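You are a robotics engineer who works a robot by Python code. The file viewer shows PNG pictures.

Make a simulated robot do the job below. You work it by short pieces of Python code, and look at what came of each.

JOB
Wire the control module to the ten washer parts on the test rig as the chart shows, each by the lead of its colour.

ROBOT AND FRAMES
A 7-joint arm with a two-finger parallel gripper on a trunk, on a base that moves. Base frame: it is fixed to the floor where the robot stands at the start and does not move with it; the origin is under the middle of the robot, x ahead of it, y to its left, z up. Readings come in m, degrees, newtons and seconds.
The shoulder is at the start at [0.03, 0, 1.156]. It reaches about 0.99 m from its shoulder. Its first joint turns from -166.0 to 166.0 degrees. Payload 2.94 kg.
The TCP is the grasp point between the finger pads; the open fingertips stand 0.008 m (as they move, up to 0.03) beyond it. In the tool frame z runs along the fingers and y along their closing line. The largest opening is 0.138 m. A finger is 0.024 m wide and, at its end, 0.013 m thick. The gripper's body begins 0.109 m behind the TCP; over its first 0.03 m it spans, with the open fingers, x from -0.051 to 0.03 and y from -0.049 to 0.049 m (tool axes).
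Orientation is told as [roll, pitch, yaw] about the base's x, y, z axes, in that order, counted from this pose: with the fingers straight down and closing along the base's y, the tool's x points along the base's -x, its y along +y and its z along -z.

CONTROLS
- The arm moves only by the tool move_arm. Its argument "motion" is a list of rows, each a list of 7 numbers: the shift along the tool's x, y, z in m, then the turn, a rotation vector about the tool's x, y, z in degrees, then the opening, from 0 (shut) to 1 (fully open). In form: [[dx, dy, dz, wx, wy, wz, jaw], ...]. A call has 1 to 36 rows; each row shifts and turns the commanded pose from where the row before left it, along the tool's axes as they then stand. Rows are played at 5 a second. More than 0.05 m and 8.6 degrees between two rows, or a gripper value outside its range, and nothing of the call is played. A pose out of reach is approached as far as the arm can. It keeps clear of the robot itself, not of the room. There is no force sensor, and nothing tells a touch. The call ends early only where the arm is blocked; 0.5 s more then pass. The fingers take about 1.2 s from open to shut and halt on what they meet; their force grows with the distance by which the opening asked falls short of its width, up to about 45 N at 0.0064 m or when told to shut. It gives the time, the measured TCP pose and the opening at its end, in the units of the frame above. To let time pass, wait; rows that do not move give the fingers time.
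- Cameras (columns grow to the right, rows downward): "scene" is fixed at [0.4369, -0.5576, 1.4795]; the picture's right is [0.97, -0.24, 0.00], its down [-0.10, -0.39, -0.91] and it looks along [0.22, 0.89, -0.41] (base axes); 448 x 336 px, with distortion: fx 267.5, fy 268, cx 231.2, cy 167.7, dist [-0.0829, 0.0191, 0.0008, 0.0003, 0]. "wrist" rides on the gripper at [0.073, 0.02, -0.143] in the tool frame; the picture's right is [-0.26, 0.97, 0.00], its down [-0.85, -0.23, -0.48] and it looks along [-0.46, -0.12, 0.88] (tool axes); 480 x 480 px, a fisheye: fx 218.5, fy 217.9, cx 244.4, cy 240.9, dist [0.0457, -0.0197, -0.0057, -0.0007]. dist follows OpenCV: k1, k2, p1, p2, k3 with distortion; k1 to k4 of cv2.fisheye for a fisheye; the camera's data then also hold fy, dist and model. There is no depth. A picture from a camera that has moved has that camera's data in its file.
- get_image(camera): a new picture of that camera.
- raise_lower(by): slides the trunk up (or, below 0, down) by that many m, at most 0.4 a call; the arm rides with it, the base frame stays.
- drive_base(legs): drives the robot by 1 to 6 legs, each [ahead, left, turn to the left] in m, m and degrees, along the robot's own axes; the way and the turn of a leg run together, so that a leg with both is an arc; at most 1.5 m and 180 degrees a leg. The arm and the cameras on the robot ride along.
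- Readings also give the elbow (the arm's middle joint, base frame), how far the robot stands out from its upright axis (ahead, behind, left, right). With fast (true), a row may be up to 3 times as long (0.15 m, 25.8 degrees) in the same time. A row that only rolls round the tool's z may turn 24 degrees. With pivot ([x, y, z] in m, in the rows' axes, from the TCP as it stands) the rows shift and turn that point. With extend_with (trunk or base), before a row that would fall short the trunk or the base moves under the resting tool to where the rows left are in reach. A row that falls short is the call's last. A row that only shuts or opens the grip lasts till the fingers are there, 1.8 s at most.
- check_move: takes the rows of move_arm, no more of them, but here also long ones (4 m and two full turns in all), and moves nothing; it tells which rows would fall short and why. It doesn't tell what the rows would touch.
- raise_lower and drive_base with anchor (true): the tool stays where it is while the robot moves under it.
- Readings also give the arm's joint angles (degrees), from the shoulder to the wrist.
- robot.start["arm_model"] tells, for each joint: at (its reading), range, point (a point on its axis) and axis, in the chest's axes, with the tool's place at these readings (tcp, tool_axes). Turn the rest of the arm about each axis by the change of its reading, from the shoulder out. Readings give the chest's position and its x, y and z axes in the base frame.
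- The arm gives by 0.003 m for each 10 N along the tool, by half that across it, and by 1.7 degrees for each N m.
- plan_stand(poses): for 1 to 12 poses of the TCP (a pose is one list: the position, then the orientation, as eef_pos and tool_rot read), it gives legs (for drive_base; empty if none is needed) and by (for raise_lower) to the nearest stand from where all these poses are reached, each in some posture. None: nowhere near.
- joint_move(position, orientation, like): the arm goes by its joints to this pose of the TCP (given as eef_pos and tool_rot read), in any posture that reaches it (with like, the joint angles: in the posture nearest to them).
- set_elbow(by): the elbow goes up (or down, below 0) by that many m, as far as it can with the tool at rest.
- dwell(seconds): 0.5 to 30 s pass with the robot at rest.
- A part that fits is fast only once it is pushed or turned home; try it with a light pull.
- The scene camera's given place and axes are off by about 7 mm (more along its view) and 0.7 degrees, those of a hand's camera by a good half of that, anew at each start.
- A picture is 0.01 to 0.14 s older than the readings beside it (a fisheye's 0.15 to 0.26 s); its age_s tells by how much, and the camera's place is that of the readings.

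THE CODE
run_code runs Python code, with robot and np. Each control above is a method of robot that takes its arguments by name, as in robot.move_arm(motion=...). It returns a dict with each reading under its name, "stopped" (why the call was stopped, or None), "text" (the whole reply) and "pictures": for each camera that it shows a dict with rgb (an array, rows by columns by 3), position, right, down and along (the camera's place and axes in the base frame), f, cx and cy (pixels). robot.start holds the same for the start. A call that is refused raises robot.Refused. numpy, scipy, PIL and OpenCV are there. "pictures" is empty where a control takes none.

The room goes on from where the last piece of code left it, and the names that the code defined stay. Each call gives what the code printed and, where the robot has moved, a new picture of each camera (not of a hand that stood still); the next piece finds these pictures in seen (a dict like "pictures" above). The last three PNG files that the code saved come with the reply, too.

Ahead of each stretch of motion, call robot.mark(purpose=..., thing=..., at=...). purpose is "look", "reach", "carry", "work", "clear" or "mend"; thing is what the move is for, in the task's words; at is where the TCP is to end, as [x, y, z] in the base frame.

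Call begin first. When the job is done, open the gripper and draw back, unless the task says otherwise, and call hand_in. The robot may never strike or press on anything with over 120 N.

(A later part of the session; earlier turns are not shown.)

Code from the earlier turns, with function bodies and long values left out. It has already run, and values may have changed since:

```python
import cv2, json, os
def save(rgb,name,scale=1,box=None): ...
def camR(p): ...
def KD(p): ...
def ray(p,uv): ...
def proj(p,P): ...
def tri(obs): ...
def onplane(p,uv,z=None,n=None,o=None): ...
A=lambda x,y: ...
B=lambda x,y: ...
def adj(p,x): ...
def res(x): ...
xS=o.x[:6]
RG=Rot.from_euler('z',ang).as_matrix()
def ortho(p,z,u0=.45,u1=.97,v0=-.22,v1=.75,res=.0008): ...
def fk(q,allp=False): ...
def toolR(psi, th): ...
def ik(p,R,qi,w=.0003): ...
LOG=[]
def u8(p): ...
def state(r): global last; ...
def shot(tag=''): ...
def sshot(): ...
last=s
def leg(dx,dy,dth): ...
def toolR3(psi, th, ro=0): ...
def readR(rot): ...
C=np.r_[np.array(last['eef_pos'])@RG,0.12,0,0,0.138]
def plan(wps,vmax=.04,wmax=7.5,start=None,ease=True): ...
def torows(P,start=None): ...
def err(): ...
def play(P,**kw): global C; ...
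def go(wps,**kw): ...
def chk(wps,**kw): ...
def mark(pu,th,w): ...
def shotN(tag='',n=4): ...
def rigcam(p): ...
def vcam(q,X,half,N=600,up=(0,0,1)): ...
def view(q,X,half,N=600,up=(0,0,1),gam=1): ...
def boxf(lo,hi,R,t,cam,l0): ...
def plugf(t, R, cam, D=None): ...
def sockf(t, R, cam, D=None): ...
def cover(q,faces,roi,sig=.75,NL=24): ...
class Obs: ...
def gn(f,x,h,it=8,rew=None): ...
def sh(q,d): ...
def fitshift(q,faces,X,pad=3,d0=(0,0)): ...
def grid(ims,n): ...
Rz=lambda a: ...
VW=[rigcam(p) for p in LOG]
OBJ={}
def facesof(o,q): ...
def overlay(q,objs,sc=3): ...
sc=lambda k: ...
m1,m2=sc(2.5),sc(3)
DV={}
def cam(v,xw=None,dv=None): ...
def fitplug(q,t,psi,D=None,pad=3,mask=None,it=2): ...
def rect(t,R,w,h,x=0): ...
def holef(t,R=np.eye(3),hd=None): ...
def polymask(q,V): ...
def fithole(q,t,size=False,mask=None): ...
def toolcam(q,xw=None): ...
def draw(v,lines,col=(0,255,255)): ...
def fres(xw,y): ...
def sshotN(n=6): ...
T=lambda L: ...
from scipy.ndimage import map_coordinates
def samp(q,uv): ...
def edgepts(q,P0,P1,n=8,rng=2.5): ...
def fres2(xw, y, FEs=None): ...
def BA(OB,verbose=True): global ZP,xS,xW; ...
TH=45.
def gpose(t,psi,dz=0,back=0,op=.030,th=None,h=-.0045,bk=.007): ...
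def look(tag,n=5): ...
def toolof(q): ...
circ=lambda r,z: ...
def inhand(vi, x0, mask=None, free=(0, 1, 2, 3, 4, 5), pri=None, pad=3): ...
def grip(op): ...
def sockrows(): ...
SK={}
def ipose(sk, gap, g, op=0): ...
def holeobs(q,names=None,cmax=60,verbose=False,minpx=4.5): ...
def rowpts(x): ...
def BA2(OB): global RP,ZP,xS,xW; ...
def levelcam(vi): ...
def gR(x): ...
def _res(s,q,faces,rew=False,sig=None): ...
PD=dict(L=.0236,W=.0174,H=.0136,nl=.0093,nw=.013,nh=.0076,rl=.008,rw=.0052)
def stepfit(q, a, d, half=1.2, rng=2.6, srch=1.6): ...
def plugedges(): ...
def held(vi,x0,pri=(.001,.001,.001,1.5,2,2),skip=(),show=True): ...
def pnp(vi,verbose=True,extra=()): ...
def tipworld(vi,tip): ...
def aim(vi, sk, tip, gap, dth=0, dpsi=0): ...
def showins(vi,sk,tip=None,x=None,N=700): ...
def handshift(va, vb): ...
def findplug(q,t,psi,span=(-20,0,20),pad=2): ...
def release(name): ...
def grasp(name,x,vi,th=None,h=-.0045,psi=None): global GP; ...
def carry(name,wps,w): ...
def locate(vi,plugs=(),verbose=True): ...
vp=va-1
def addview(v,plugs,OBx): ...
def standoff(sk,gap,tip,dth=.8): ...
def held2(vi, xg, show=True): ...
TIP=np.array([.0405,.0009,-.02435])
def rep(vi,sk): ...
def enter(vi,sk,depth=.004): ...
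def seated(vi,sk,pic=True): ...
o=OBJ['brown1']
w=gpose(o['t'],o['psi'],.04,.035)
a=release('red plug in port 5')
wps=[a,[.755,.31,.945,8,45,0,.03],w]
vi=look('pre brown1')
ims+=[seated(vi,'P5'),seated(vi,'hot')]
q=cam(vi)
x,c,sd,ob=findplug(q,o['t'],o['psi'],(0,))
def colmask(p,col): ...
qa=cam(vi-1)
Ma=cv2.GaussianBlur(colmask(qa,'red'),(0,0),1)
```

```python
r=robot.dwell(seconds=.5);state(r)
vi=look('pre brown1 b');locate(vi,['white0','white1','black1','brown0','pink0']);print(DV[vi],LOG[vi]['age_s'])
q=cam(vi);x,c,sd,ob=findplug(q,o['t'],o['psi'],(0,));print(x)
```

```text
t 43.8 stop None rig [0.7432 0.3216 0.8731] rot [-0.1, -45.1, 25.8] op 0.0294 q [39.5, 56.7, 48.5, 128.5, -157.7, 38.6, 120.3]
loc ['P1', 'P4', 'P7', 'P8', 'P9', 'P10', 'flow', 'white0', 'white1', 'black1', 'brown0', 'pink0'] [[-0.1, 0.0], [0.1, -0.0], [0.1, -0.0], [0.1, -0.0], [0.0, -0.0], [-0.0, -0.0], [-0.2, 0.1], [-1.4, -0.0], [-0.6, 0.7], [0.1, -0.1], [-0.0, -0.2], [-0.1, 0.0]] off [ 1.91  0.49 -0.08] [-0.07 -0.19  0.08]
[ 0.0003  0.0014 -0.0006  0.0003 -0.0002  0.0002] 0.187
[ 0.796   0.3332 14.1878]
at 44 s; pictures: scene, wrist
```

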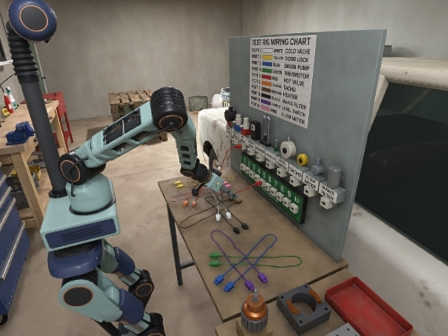

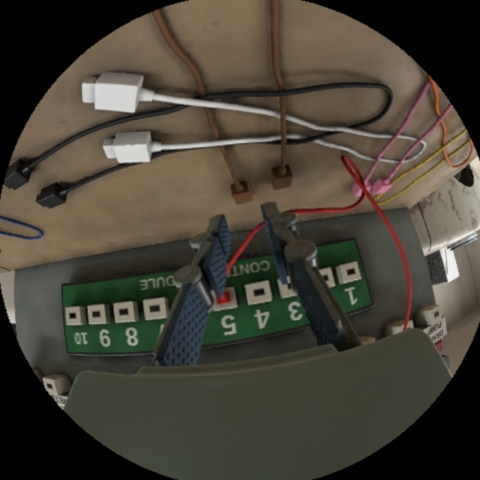

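```python
STALE=set(range(2,26))
def look(tag,n=5,dw=True):
    global last
    if dw: last=robot.dwell(seconds=.5)
    p=shotN(tag,n);VW.append(rigcam(p));return len(VW)-1
def offs(vi): return toolof(cam(vi))[0]-VW[vi]['C'][:3]
def grasp(name,x,vi,h=-.0045,psi=None,via=(.012,.002),plugs=()):
    off=offs(vi)
    psi=x[2] if psi is None else psi;psi=psi+360*np.round((C[3]-psi)/360)
    t=np.r_[x[:2],ZP];w=gpose(t-off,psi,h=h,op=C[6]);w0=gpose(t-off,psi,*via,h=h,op=C[6])
    mark('reach',name,w);r=go([w0,w],vmax=.02)
    va=look('at '+name);return va,atgrasp(vi,va,x,plugs)
def atgrasp(vi,va,x,plugs=()):
    try: locate(va,plugs)
    except Exception as e: print('no loc',e);DV.pop(va,None)
    x2,c,sd,ob=findplug(cam(va),x,x[2],(0,));p,R=toolof(cam(va));Q=toolR(0,TH)@R.T
    o=dict(kind='p',t=np.r_[x2[:2],ZP],psi=x2[2])
    X,e=tri([(cam(v),fitshift(cam(v),facesof(o,cam(v)),o['t'],pad=2)[0]) for v in(vi,va)])
    g=Q@(o['t']-p);g2=Q@(np.r_[x[:2],ZP]-p)
    print('in jaws: on bench',(g*1e3).round(1),'from pre',(g2*1e3).round(1),'tri',(Q@(X-p)*1e3).round(1),'yaw',round((x2[2]-C[3]+180)%360-180,1),'c',round(c))
    save(np.hstack([view(levelcam(va),[.0197,0,-.0252],.035,600,gam=.7)['rgb'],ob.pic(600)[:,600:]]),'a.png')
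    return g,g2
va,(g,g2)=grasp('brown lead, first plug',x,vi,via=(.012,.012),plugs=['white1','black1','brown0'])
held2(va,[.0195,0,-.0254])
```

```text
t 45.0 stop None rig [0.7753 0.3296 0.8337] rot [-0.2, -45.1, 25.8] op 0.0302 q [35.7, 64.2, 45.8, 120.3, -159.0, 38.4, 118.1]
   err mm,deg [ 0.4  1.7 -0.4] [-0.11 -0.13  0.07]
loc ['P1', 'P4', 'P7', 'P8', 'P9', 'P10', 'white1', 'black1', 'brown0'] [[-0.1, 0.1], [0.1, 0.0], [0.1, -0.0], [0.0, -0.0], [-0.0, -0.0], [-0.1, -0.0], [-0.7, 0.1], [0.3, -0.1], [-0.3, -1.6]] off [ 1.87  0.43 -0.74] [-0.08 -0.18 -0.02]
in jaws: on bench [ 18.9   0.  -24.6] from pre [ 19.7   0.1 -24.6] tri [ 28.   -0.8 -29. ] yaw 0.0 c 17
rearTop 1.40 (snr 15) bottom 1.65 (6) front/nose 0.10 (25) frontR 0.05 (36); nose-front 0.48
at 45 s; pictures: scene, wrist, a.png
```

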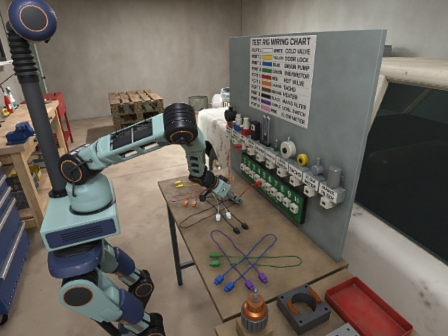

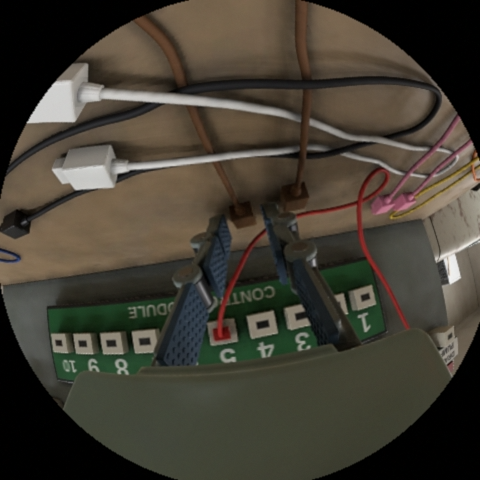

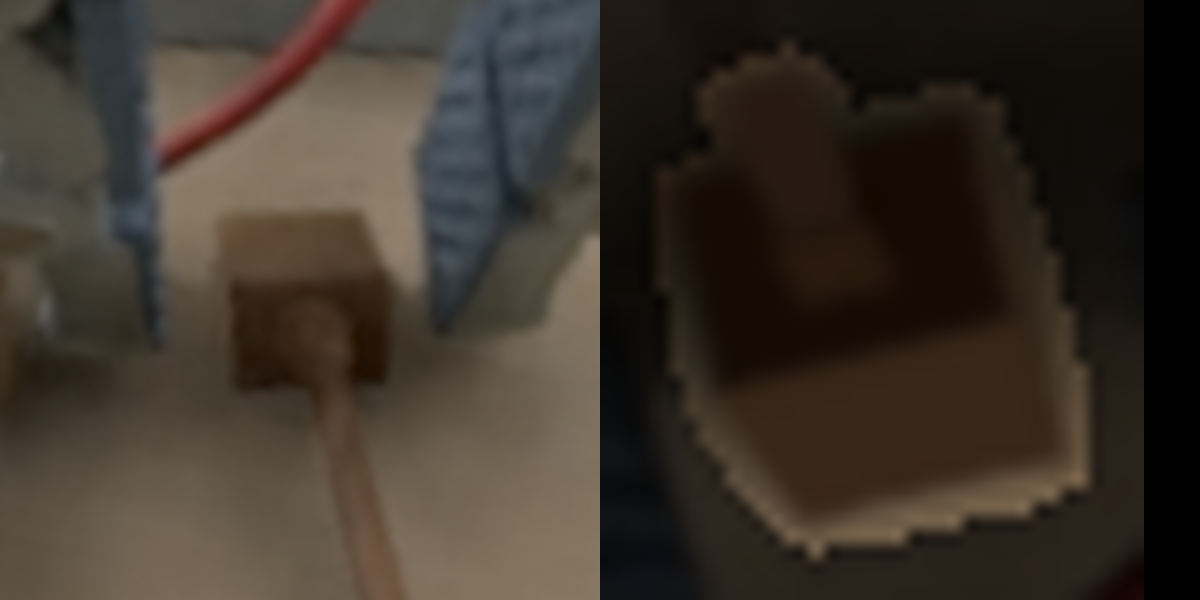

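```python
def fit6(views,t,psi,free=(0,1,2,4,5)):
    x0=np.r_[t,0,0,psi];free=list(free);qs=[cam(v) for v in views]
    def full(y): x=x0.copy();x[free]=y;return x
    ff=lambda y,q:plugf(full(y)[:3],gR(full(y)),q['position']);y=x0[free];h=np.array([.00025]*3+[1,.8,.8])[free]
    for k in range(3):
        obs=[Obs(q,ff(y,q),2) for q in qs]
        y,c,sd=gn(lambda y:np.concatenate([ob.res(q,ff(y,q)) for ob,q in zip(obs,qs)]),y,h,rew=(lambda y:[ob.res(q,ff(y,q),True) for ob,q in zip(obs,qs)]) if k else None)
    return full(y),c,sd,obs
for n,vs in(('brown1',[26]),('brown1',[27]),('brown1',[8,24,26,27]),('brown0',[8,24,26]),('white0',[26]),('white1',[26,27]),('black1',[26,27]),('red1b',[15]),('red1b',[16])):
    t=np.r_[OBJ[n]['t'][:2],ZP];xx,c,sd,obs=fit6(vs,t,OBJ[n]['psi'],(0,1,2,4,5) if len(vs)>1 else (0,1,4,5));print(n,vs,xx,round(c),sd)
save(np.hstack([view(cam(27),OBJ[n]['t'],.03,600,gam=.7)['rgb'] for n in('white1','brown0','brown1')]),'a.png')
```

```text
brown1 [26] [ 0.7957  0.3331  0.8088  0.      1.491  13.8215] 7 [0.0001 0.0001 0.2133 0.2338]
brown1 [27] [ 0.7951  0.3329  0.8088  0.      3.2233 13.7128] 11 [0.0001 0.0001 0.1964 0.2124]
brown1 [8, 24, 26, 27] [ 0.7947  0.3331  0.8088  0.      3.5263 13.9776] 9 [0.0001 0.     0.     0.1177 0.1058]
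brown0 [8, 24, 26] [ 0.7733  0.3719  0.8091  0.      5.0822 10.3951] 13 [0.0001 0.     0.0001 0.2286 0.1535]
white0 [26] [   0.6593    0.2584    0.8088    0.        6.9999 -112.1486] 56 [0.     0.     0.1276 0.0975]
white1 [26, 27] [  0.7072   0.2511   0.8077   0.       5.7643 -99.1924] 131 [0.0001 0.     0.0001 0.104  0.1254]
black1 [26, 27] [  0.7348   0.1544   0.8084   0.       0.0978 -83.1699] 26 [0.0001 0.0001 0.0001 0.1343 0.1545]
red1b [15] [  0.7734   0.1459   0.8088   0.      -2.8151 -87.8733] 31 [0.0001 0.0001 0.3299 0.2123]
red1b [16] [  0.7733   0.1469   0.8088   0.      -0.6734 -88.3069] 33 [0.0001 0.0002 0.3016 0.217 ]
at 45 s; pictures: a.png
```

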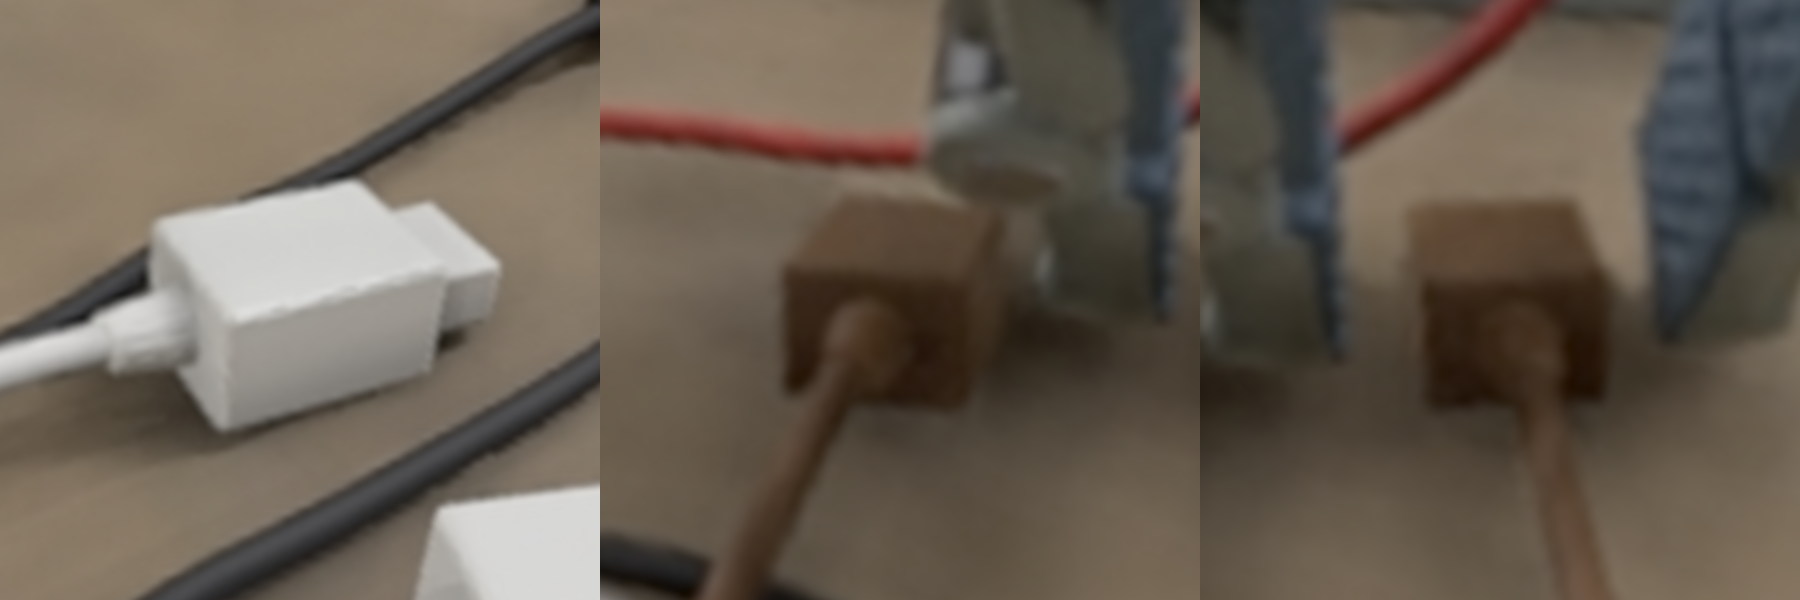

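```python
def gettip(vi,xg,use='R'):
    rt,bt,fn,fr=held2(vi,[xg,0,-.0254])
    f=fr if use=='R' else fn
    d=(rt-f)/PD['L'];tip=np.array([xg+.0211,.0007,-.0254+f-PD['nl']*d])
    print('   pitch',round(np.degrees(d),1),'tip',(tip*1e3).round(2));return tip,np.degrees(d)
def standoff(sk,gap,tip,dth=.8):
    w=np.r_[0,0,0,0,TH+dth,0,0.];w[:3]=SK[sk]-[gap,0,0]-toolR3(*w[3:6])@toolR(0,TH).T@tip-np.array([.001,.0003,-.0003]);return w
def carry(name,wps,w):
    a=w+[-.022,0,0,0,0,0,0];P=plan(list(wps)+[a],vmax=.035);P=np.vstack([P,plan([w],vmax=.012,start=a,ease=False)])
    r=robot.check_move(motion=torows(P[:36]))
    if 'every row' not in r['text']: print(len(P),r['text']);raise RuntimeError('reach')
    mark('carry',name,w);return play(P)
def front(sk,xg):
    global TIP,DTH,vi
    vi=look('front '+sk);pnp(vi);TIP,DTH=gettip(vi,xg);rep(vi,sk)
    lc=levelcam(vi);xx=np.r_[TIP-gR([0,0,0,0,DTH,0])@[.0211,0,0],0,DTH,0];vv=view(lc,[.0195,0,-.022],.022,500,gam=.7);raw=vv['rgb'].copy()
    im=draw(vv,[f[0] for f in plugf(xx[:3],gR(xx),lc['position']) if f[1]<7])
    save(np.hstack([raw,im,showins(vi,sk,TIP,N=500)]),'a.png')
XG=.0189
mark('reach','brown lead, first plug',C);grip(0)
TIP,DTH=gettip(va,XG)
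w=standoff('P7',.009,TIP,DTH)
carry('brown lead to port 7',[C+[-.02,-.005,.03,0,0,0,0],[.765,.26,.915,5,46,0,0]],w)
front('P7',XG)
save(seated(vi,'P5'),'b.png')
```

```text
t 46.2 stop None rig [0.7764 0.3287 0.8331] rot [-0.1, -45.1, 25.8] op 0.0179 q [35.6, 64.3, 45.8, 120.2, -159.1, 38.5, 118.1]
   err mm,deg [ 1.4  0.9 -1. ] [-0.04 -0.11  0.14]
rearTop 1.65 (snr 15) bottom 1.85 (6) front/nose 0.30 (25) frontR 0.30 (36); nose-front 0.49
   pitch 3.3 tip [ 40.     0.7  -25.63]
t 48.4 stop None rig [0.841  0.1981 0.93  ] rot [-0.3, -48.5, 11.5] op 0.0179 q [43.6, 51.8, 46.2, 113.9, -146.9, 29.1, 117.3]
   err mm,deg [ 0.9 -0.7 -0.3] [-0.2  -0.22 -0.12]
pnp ['P1', 'P2', 'P3', 'P4', 'P6', 'P9', 'P10', 'door', 'heater', 'flow'] rms 0.04 off [ 1.54 -0.74  0.18] [-0.14 -0.34 -0.21]
rearTop 2.15 (snr 14) bottom 2.05 (9) front/nose 2.75 (36) frontR 0.55 (28); nose-front 0.49
   pitch 3.9 tip [ 40.     0.7  -25.48]
   TIP [-8.33 -1.25  0.88]
seat P5 gap mm [-0.] +- [0.1] 34
at 49 s; pictures: scene, wrist, a.png, b.png
```

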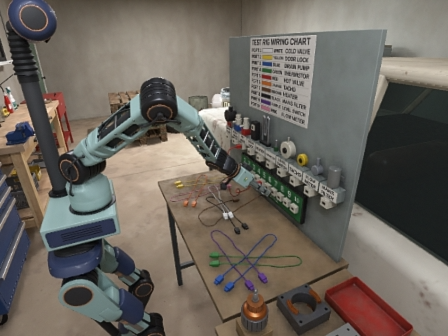

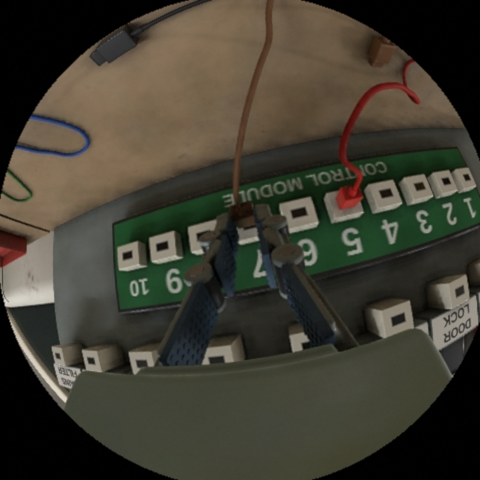

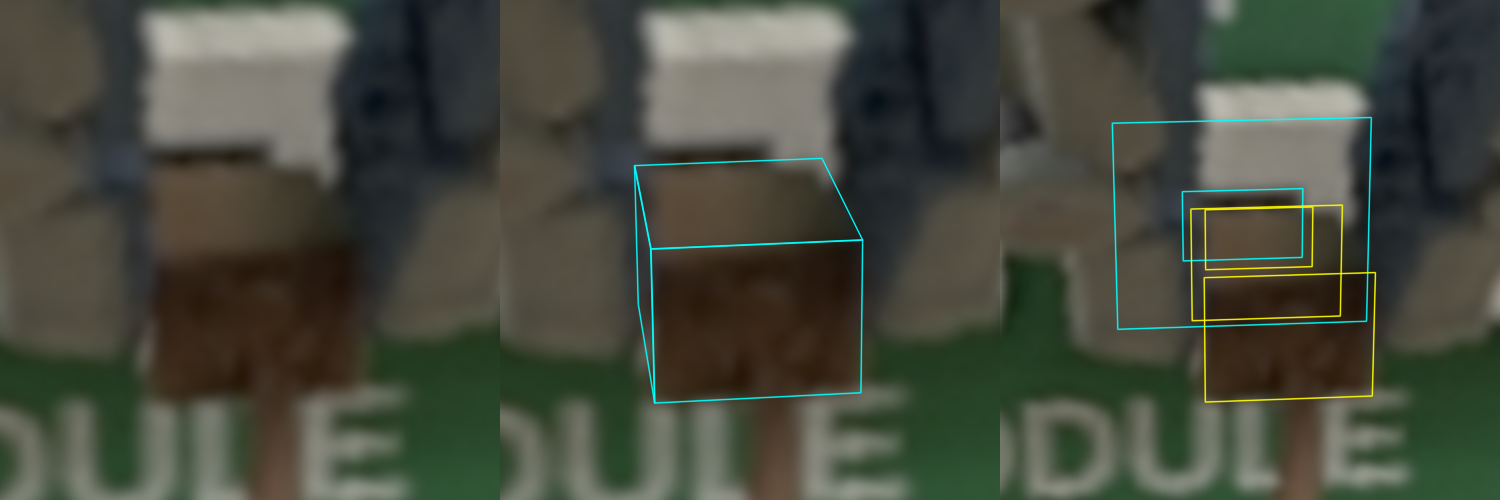

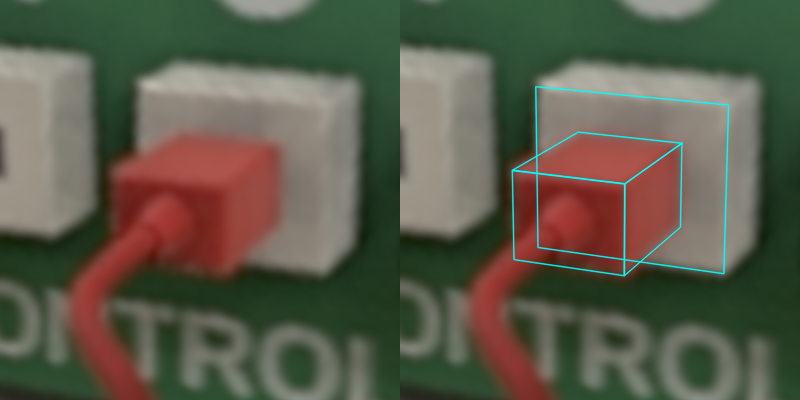

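```python
RES={}
def insert(name,sk,dy=0,dz=0):
    global vi
    dth=float(np.clip(TH+DTH-C[4],-3,3));w=aim(vi,sk,TIP,-.0075,dth=dth);w[1]+=dy;w[2]+=dz
    gap=SK[sk][0]-tipworld(vi,TIP)[0];w1=w-[.0075+min(.003,gap-.001),0,0,0,0,0,0]
    mark('work',name,w+[.002,0,0,0,0,0,0]);play([w1,w1+[.001,0,0,0,0,0,0],w1+(w-w1)*.45,w1+(w-w1)*.75,w])
    vi=look('in '+sk,3);pnp(vi);e=rep(vi,sk)
    if e[0]<1.8: print('NOT IN?');save(showins(vi,sk,TIP),'a.png');return False
    return home(name,sk)
def home(name,sk):
    global vi
    e=(tipworld(vi,TIP)-SK[sk]);o=offs(vi)
    c=C+[(.0093-e[0])+(.0085+o[0]-.001),0,0,0,0,0,0];play([C+(c-C)*k for k in(.35,.7,1)])
    vi=look('seat '+sk,3);pnp(vi);e1=rep(vi,sk);o=offs(vi)
    if o[0]>-.0062:
        c=C+[.003,0,0,0,0,0,0];play([c]);vi=look('seat2 '+sk,3);pnp(vi);e1=rep(vi,sk);o=offs(vi)
    w=C+[o[0]-.001-.0022,0,0,0,0,0,0];mark('work','light pull: '+name,w);go([w],vmax=.006)
    vi=look('pull '+sk,3);pnp(vi);e2=rep(vi,sk);held2(vi,[TIP[0]-.0211,0,-.0254]);RES[sk]=(e1,e2,o)
    save(showins(vi,sk,TIP),'a.png');ok=abs(e2[0]-e1[0])<.6 and offs(vi)[0]>.002
    print('HOLDS' if ok else 'CHECK');return ok
ok=insert('brown plug into port 7','P7')
def table(): 
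    global SQ
    p=sshotN(4);SQ=adj(rigcam(p),xS);return ortho(adj(p,xS),ZP)
save(table(),'b.png')
```

```text
t 50.2 stop None rig [0.8526 0.1997 0.9287] rot [0.2, -48.8, 11.2] op 0.0179 q [41.8, 52.4, 44.9, 111.6, -146.9, 28.1, 117.9]
   err mm,deg [-3.2 -0.3 -0.3] [ 0.13  0.08 -0.05]
pnp ['P1', 'P2', 'P3', 'P4', 'P6', 'P9', 'P10', 'door', 'heater', 'flow'] rms 0.04 off [-2.04 -0.82  0.36] [ 0.08 -0.06 -0.33]
   TIP [ 3.8  -0.07 -0.02]
t 51.6 stop None rig [0.8602 0.1995 0.9294] rot [0.1, -48.3, 11.0] op 0.0179 q [40.4, 52.4, 43.7, 109.7, -144.9, 26.6, 116.6]
   err mm,deg [-6.5 -0.5  0.4] [ 0.07  0.58 -0.32]
pnp ['P1', 'P2', 'P3', 'P4', 'P9', 'P10', 'door'] rms 0.03 off [-6.64 -0.96  0.7 ] [ 0.15  0.46 -0.32]
   TIP [ 9.96 -0.18 -0.05]
t 52.9 stop None rig [0.8598 0.1996 0.929 ] rot [0.1, -49.1, 11.2] op 0.0179 q [41.6, 52.9, 45.0, 110.7, -146.8, 28.1, 117.3]
   err mm,deg [ 2.9 -0.4  0. ] [ 0.07 -0.22 -0.12]
pnp ['P1', 'P2', 'P3', 'P4', 'P9', 'P10', 'door'] rms 0.03 off [ 2.78 -0.99  0.22] [ 0.08 -0.35 -0.23]
   TIP [ 9.85 -0.18  0.06]
rearTop 2.25 (snr 18) bottom 2.40 (6) front/nose 0.65 (12) frontR 0.65 (14); nose-front 0.49
HOLDS
at 53 s; pictures: scene, wrist, a.png, b.png
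```

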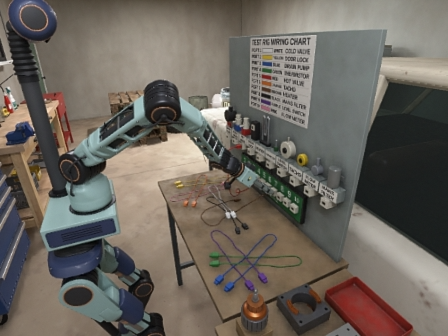

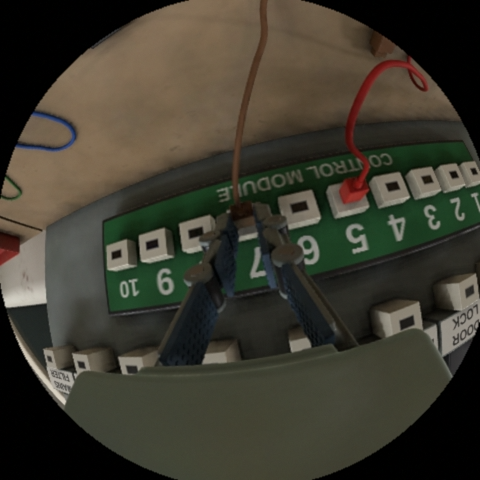

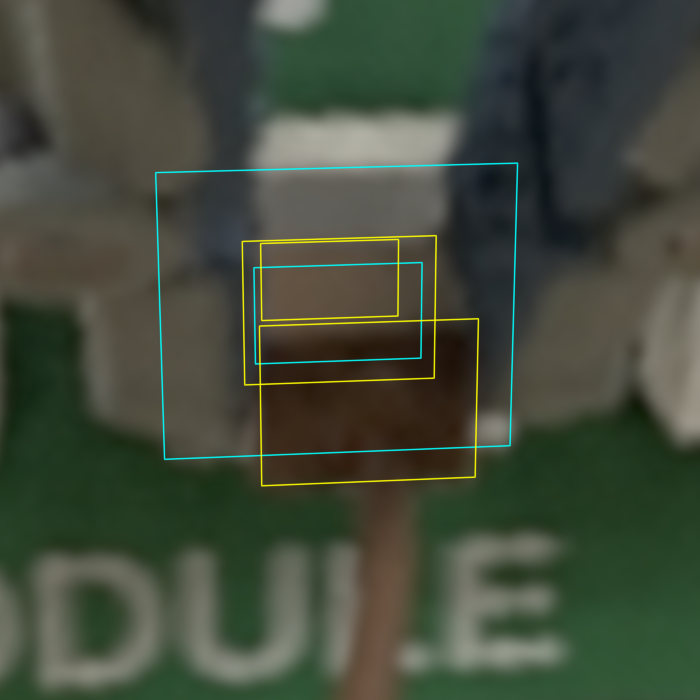

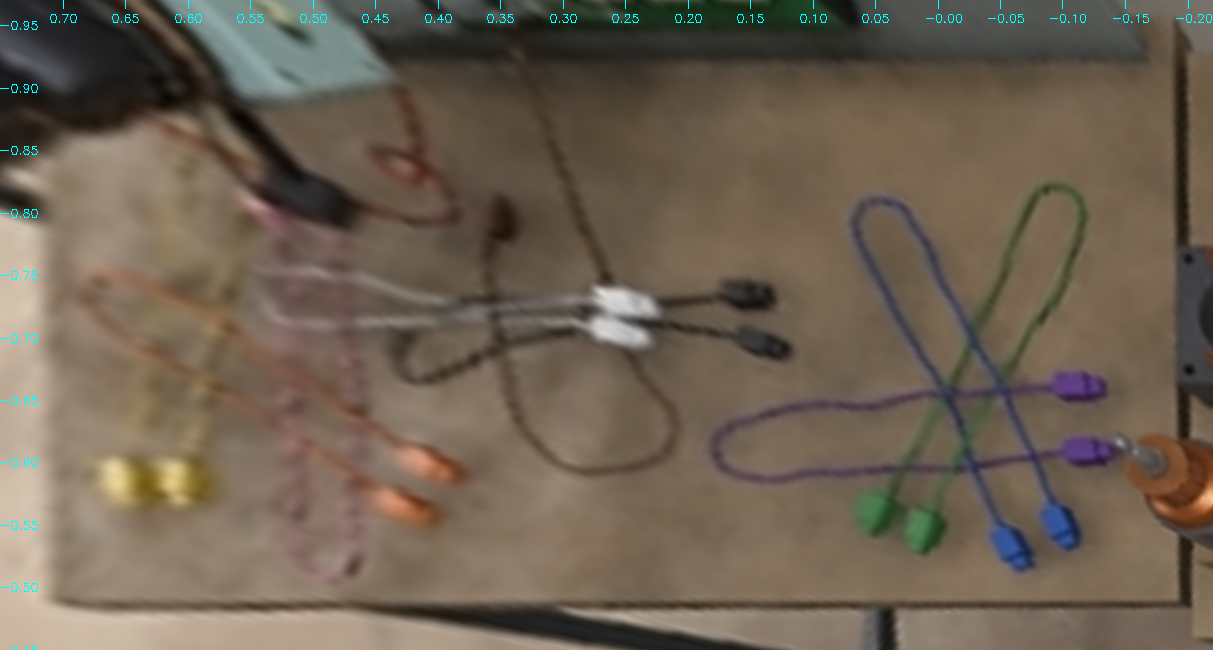

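```python
a=release('brown plug in port 7')
w=np.array([.745,.27,.945,-20,45,0,.03])
wps=[a,w];chk(wps);mark('reach','next plug on the bench',w)
go(wps,vmax=.03)
vi=look('over white');pnp(vi);q=cam(vi)
save(q['rgb'][::-1,::-1],'b.png',2.5);save(sshotN()['rgb'],'c.png',6,(170,140,320,260))
```

```text
t 54.3 stop None rig [0.8597 0.2014 0.9283] rot [0.1, -49.1, 11.2] op 0.0296 q [41.4, 53.1, 45.0, 110.4, -146.8, 28.2, 117.3]
   err mm,deg [ 0.8  1.3 -0.7] [ 0.07 -0.22 -0.12]
6 every row is in reach
t 56.2 stop None rig [0.7462 0.27   0.943 ] rot [-0.2, -45.0, -8.1] op 0.0296 q [29.8, 43.8, 50.5, 127.1, -121.2, 53.5, 130.0]
   err mm,deg [ 1.2  0.  -2. ] [-0.13  0.05  0.36]
pnp ['P1', 'P2', 'P3', 'P4', 'door', 'therm', 'level'] rms 0.03 off [ 1.42  1.61 -1.44] [-0.14 -0.11  0.39]
at 57 s; pictures: scene, wrist, b.png, c.png
```

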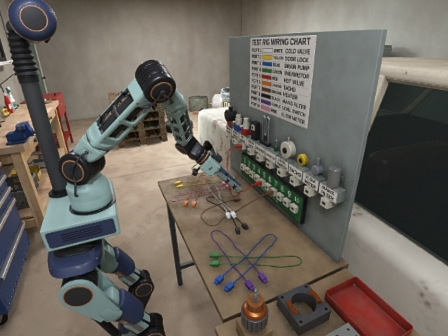

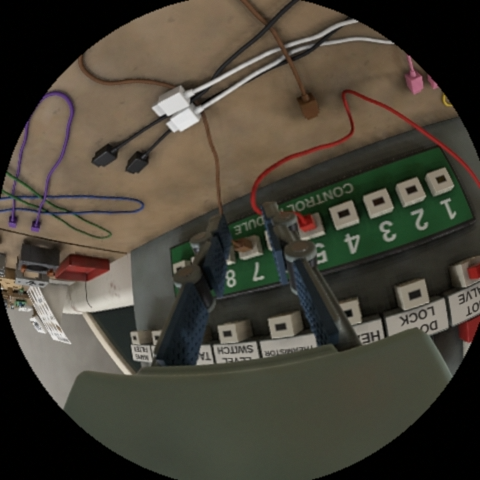

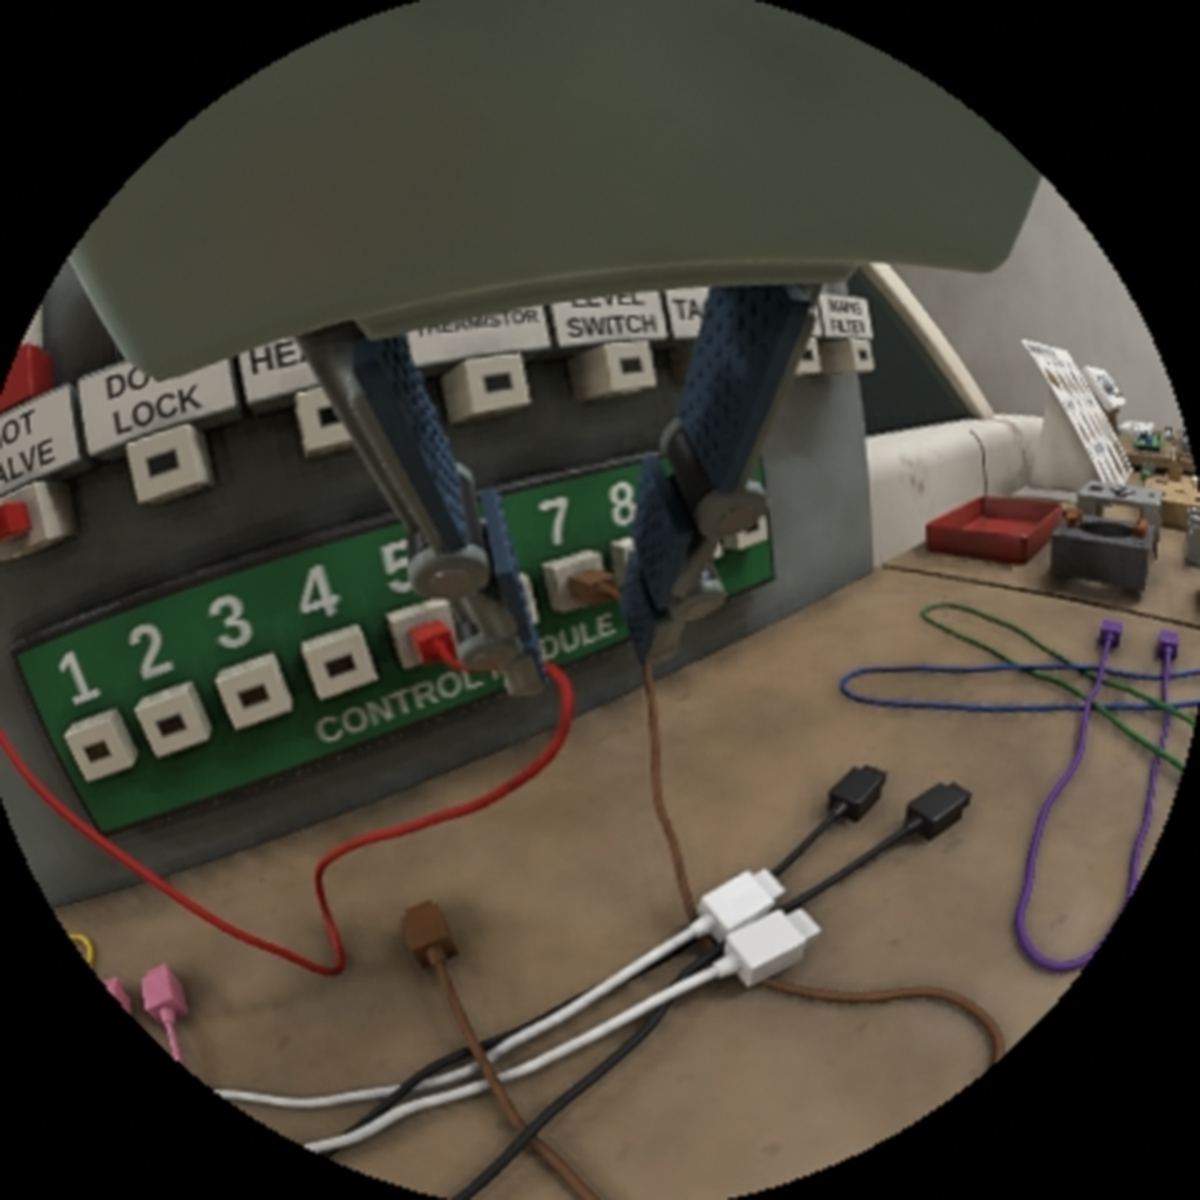

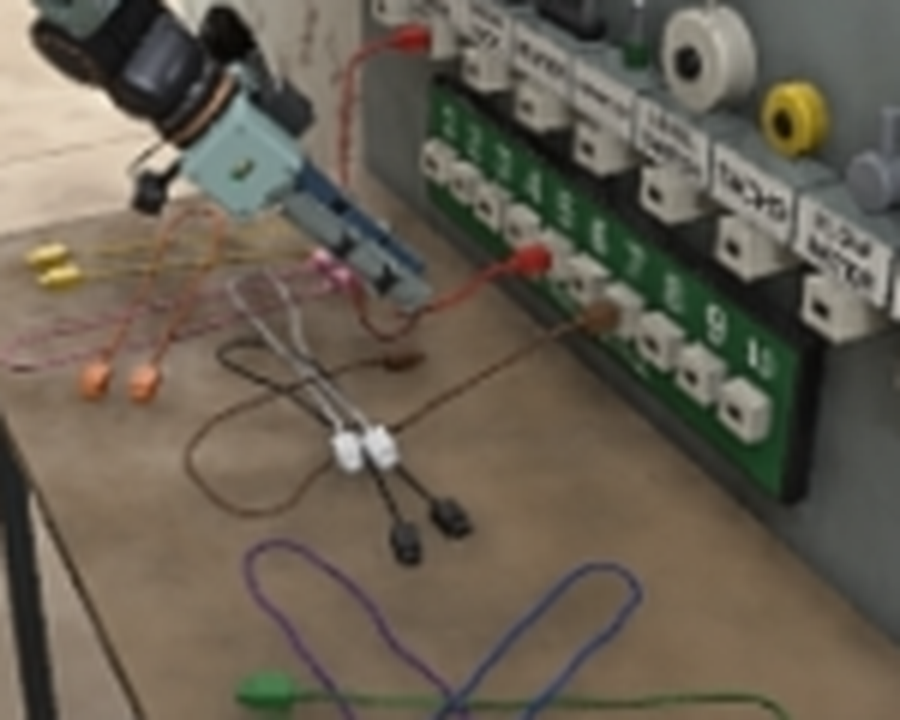

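```python
def upd(n,q,t=None,psi=None,span=(-15,0,15)):
    o=OBJ[n];x,c,sd,ob=findplug(q,o['t'] if t is None else np.array(t),o['psi'] if psi is None else psi,span);o.update(t=np.r_[x[:2],ZP],psi=x[2]);print(n,x.round(4),round(c),sd.round(4));return ob
def px2tab(q,xy,k=2.5,flip=True):
    uv=np.array(sc(k)(*xy));return onplane(q,479-uv if flip else uv,z=ZP)
obs=[upd('black1',q,px2tab(q,(855,795)),-85),upd('black0',q,px2tab(q,(937,812)),-110),upd('brown0',q,px2tab(q,(428,930)),-5)]
def pre(name,n,wps,dz=.04,back=.012,op=.03,psi=None,plugs=()):
    global vi,vp
    o=OBJ[n];w=gpose(o['t'],o['psi'] if psi is None else psi,dz,back,op=op);P=plan(list(wps)+[w])
    r=robot.check_move(motion=torows(np.vstack([P,plan([gpose(o['t'],w[3],op=op)],start=w)])[:36]))
    if 'every row' not in r['text']: print(len(P),r['text']);raise RuntimeError('reach')
    mark('reach',name,w);play(P);return prelook(n,plugs)
def prelook(n,plugs=()):
    global vi,vp
    vp=vi=look('pre '+n)
    try: locate(vi,plugs)
    except Exception as e: print('no loc');DV.pop(vi,None)
    q=cam(vi);ob=upd(n,q,span=(-8,0,8));o=OBJ[n];x6,c,sd,obs=fit6([vi],o['t'],o['psi'],(0,1,3,4,5));print('  6dof',x6.round(4),round(c))
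    save(np.hstack([view(q,o['t'],.05,600,gam=.7)['rgb'],ob.pic(600)[:,600:]]),'a.png');save(q['rgb'][::-1,::-1],'b.png',2)
    return np.r_[o['t'][:2],o['psi']]
x=pre('black lead, first plug','black1',[[.735,.225,.925,-55,45,0,.03]],plugs=['black0'])
```

```text
black1 [  0.7346   0.1551 -84.4107] 14 [0.     0.0001 0.1846]
black0 [   0.696     0.1425 -101.0427] 20 [0.     0.0001 0.2308]
brown0 [ 0.7959  0.3532 -4.0582] 8 [0.0001 0.0001 0.2691]
t 59.3 stop None rig [0.732  0.1876 0.8742] rot [-0.1, -45.0, -72.9] op 0.0296 q [14.8, 63.4, 41.6, 92.8, -84.7, 83.2, 149.6]
   err mm,deg [0.5 0.9 0.2] [-0.01  0.07  0.04]
loc ['P6', 'P9', 'P10', 'black0'] [[-0.0, -0.0], [0.0, 0.0], [0.0, 0.0], [0.0, -0.4]] off [0.62 1.52 0.15] [-0.08  0.05  0.13]
black1 [  0.7342   0.1546 -85.7511] 13 [0.     0.0001 0.1536]
  6dof [  0.7342   0.1548   0.8088   0.4662   0.6782 -85.7471] 14
at 60 s; pictures: scene, wrist, a.png, b.png
```

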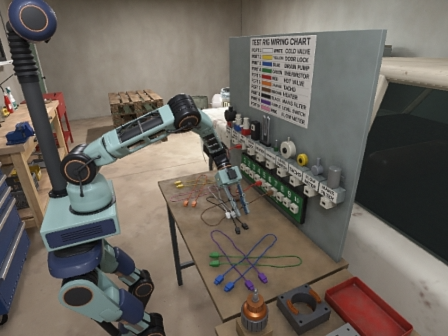

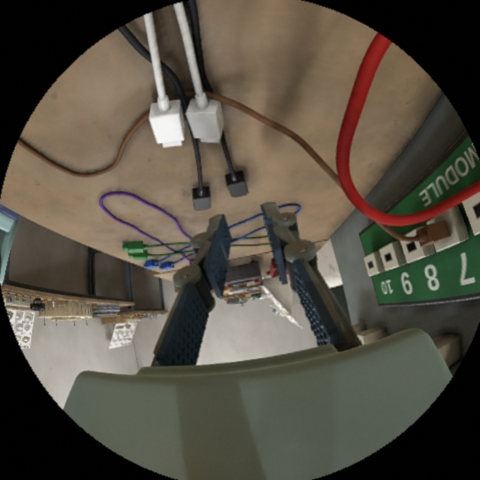

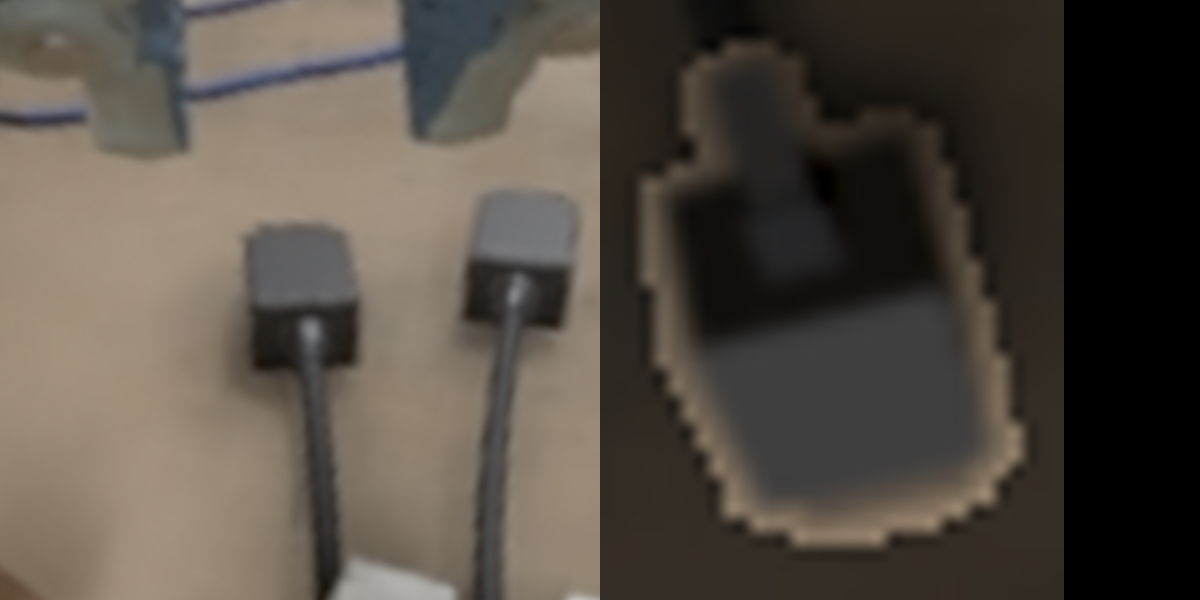

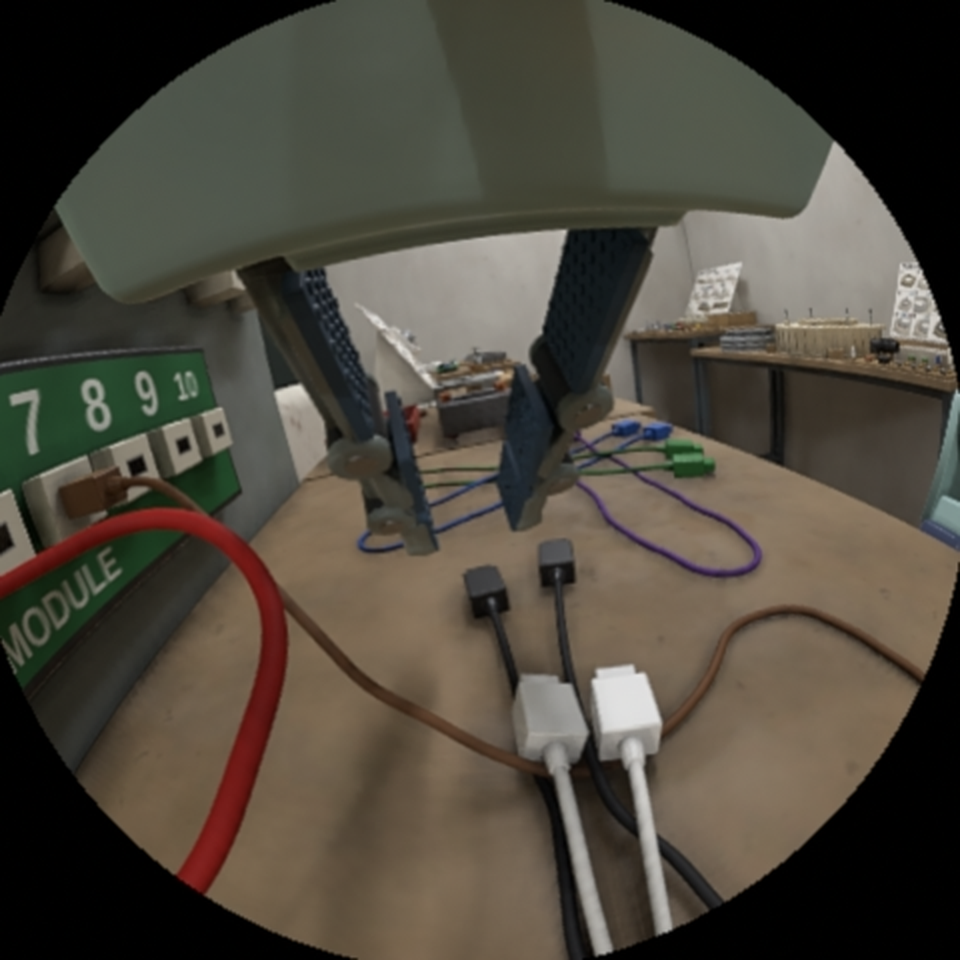

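```python
def pick(name,x,plugs=(),**kw):
    global va,XG,TIP,DTH
    va,(g,g2)=grasp(name,x,vp,plugs=plugs,**kw)
    XG=.5*(g[0]+g2[0]);TIP,DTH=gettip(va,XG)
    assert abs(g[1])<.003 and abs(XG-.0197)<.003,'off'
    mark('reach',name,C);grip(0)
    assert .016<last['opening']<.020,'opening'
pick('black lead, first plug',x,plugs=['black0'])
w=standoff('P8',.009,TIP,DTH)
carry('black lead to port 8',[C+[.018,-.02,.018,6,0,0,0],[.785,.135,.895,-35,45,0,0]],w)
front('P8',XG);save(VW[vi]['rgb'][::-1,::-1],'b.png',2);save(table(),'c.png')
```

```text
t 61.0 stop None rig [0.7329 0.174  0.833 ] rot [-0.2, -45.2, -73.9] op 0.03 q [14.7, 68.4, 39.3, 90.4, -87.4, 81.4, 151.4]
   err mm,deg [ 0.8  1.2 -0.9] [-0.21  0.13  0.31]
loc ['P10', 'black0'] [[-0.0, -0.0], [0.3, -0.0]] off [ 0.39  1.55 -0.61] [-0.12  0.12  0.46]
in jaws: on bench [ 19.3  -0.1 -24.5] from pre [ 19.7   0.1 -24.5] tri [ 18.9   0.  -24.2] yaw -0.5 c 13
rearTop 0.95 (snr 23) bottom 1.65 (8) front/nose 0.90 (27) frontR 0.95 (38); nose-front 0.48
   pitch 0.0 tip [ 40.63   0.7  -24.45]
t 62.2 stop None rig [0.7329 0.1737 0.8335] rot [-0.1, -45.0, -74.3] op 0.0183 q [14.7, 68.3, 39.3, 90.2, -87.2, 81.5, 151.4]
   err mm,deg [ 0.7  0.9 -0.4] [-0.01  0.07 -0.02]
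t 65.8 stop None rig [0.8432 0.1526 0.9315] rot [-0.3, -45.0, 11.4] op 0.0183 q [43.7, 48.1, 40.1, 110.1, -143.1, 18.4, 114.6]
   err mm,deg [2.2 1.9 0. ] [-0.21  0.   -0.21]
code9:43: RuntimeWarning: Mean of empty slice.
  s.m=m;ys,xs=np.nonzero(m);xs=(xs-xs.mean())/xs.std();ys=(ys-ys.mean())/ys.std()
numpy/_core/_methods.py:144: RuntimeWarning: invalid value encountered in scalar divide
  ret = ret.dtype.type(ret / rcount)
numpy/_core/_methods.py:222: RuntimeWarning: Degrees of freedom <= 0 for slice
  ret = _var(a, axis=axis, dtype=dtype, out=out, ddof=ddof,
numpy/_core/_methods.py:180: RuntimeWarning: invalid value encountered in divide
  arrmean = um.true_divide(arrmean, div, out=arrmean,
numpy/_core/_methods.py:214: RuntimeWarning: invalid value encountered in scalar divide
  ret = ret.dtype.type(ret / rcount)
code25:6: RuntimeWarning: invalid value encountered in divide
  mu=np.zeros((X.shape[1],3));mu[:c.shape[1]-1]=(c[:,1:].sum(1)@YL)/c[:,1:].sum()
code9:69: RuntimeWarning: invalid value encountered in scalar divide
  f(x);return x,best[0]/len(r),np.sqrt(np.diag(np.linalg.inv(J.T@J+1e-6*np.eye(len(x))))*best[0]/len(r)*6)*h
code9:69: RuntimeWarning: invalid value encountered in divide
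  f(x);return x,best[0]/len(r),np.sqrt(np.diag(np.linalg.inv(J.T@J+1e-6*np.eye(len(x))))*best[0]/len(r)*6)*h
pnp ['P2', 'P3', 'P4', 'P6', 'P10', 'heater', 'flow', 'mains'] rms 0.04 off [1.13 1.23 0.64] [-0.11 -0.04 -0.23]
rearTop 1.50 (snr 11) bottom 1.75 (11) front/nose 0.75 (10) frontR 0.70 (39); nose-front 0.48
   pitch 1.9 tip [ 40.63   0.7  -25.02]
   TIP [-8.85  0.72  0.4 ]
at 66 s; pictures: scene, wrist, a.png, b.png, c.png
```

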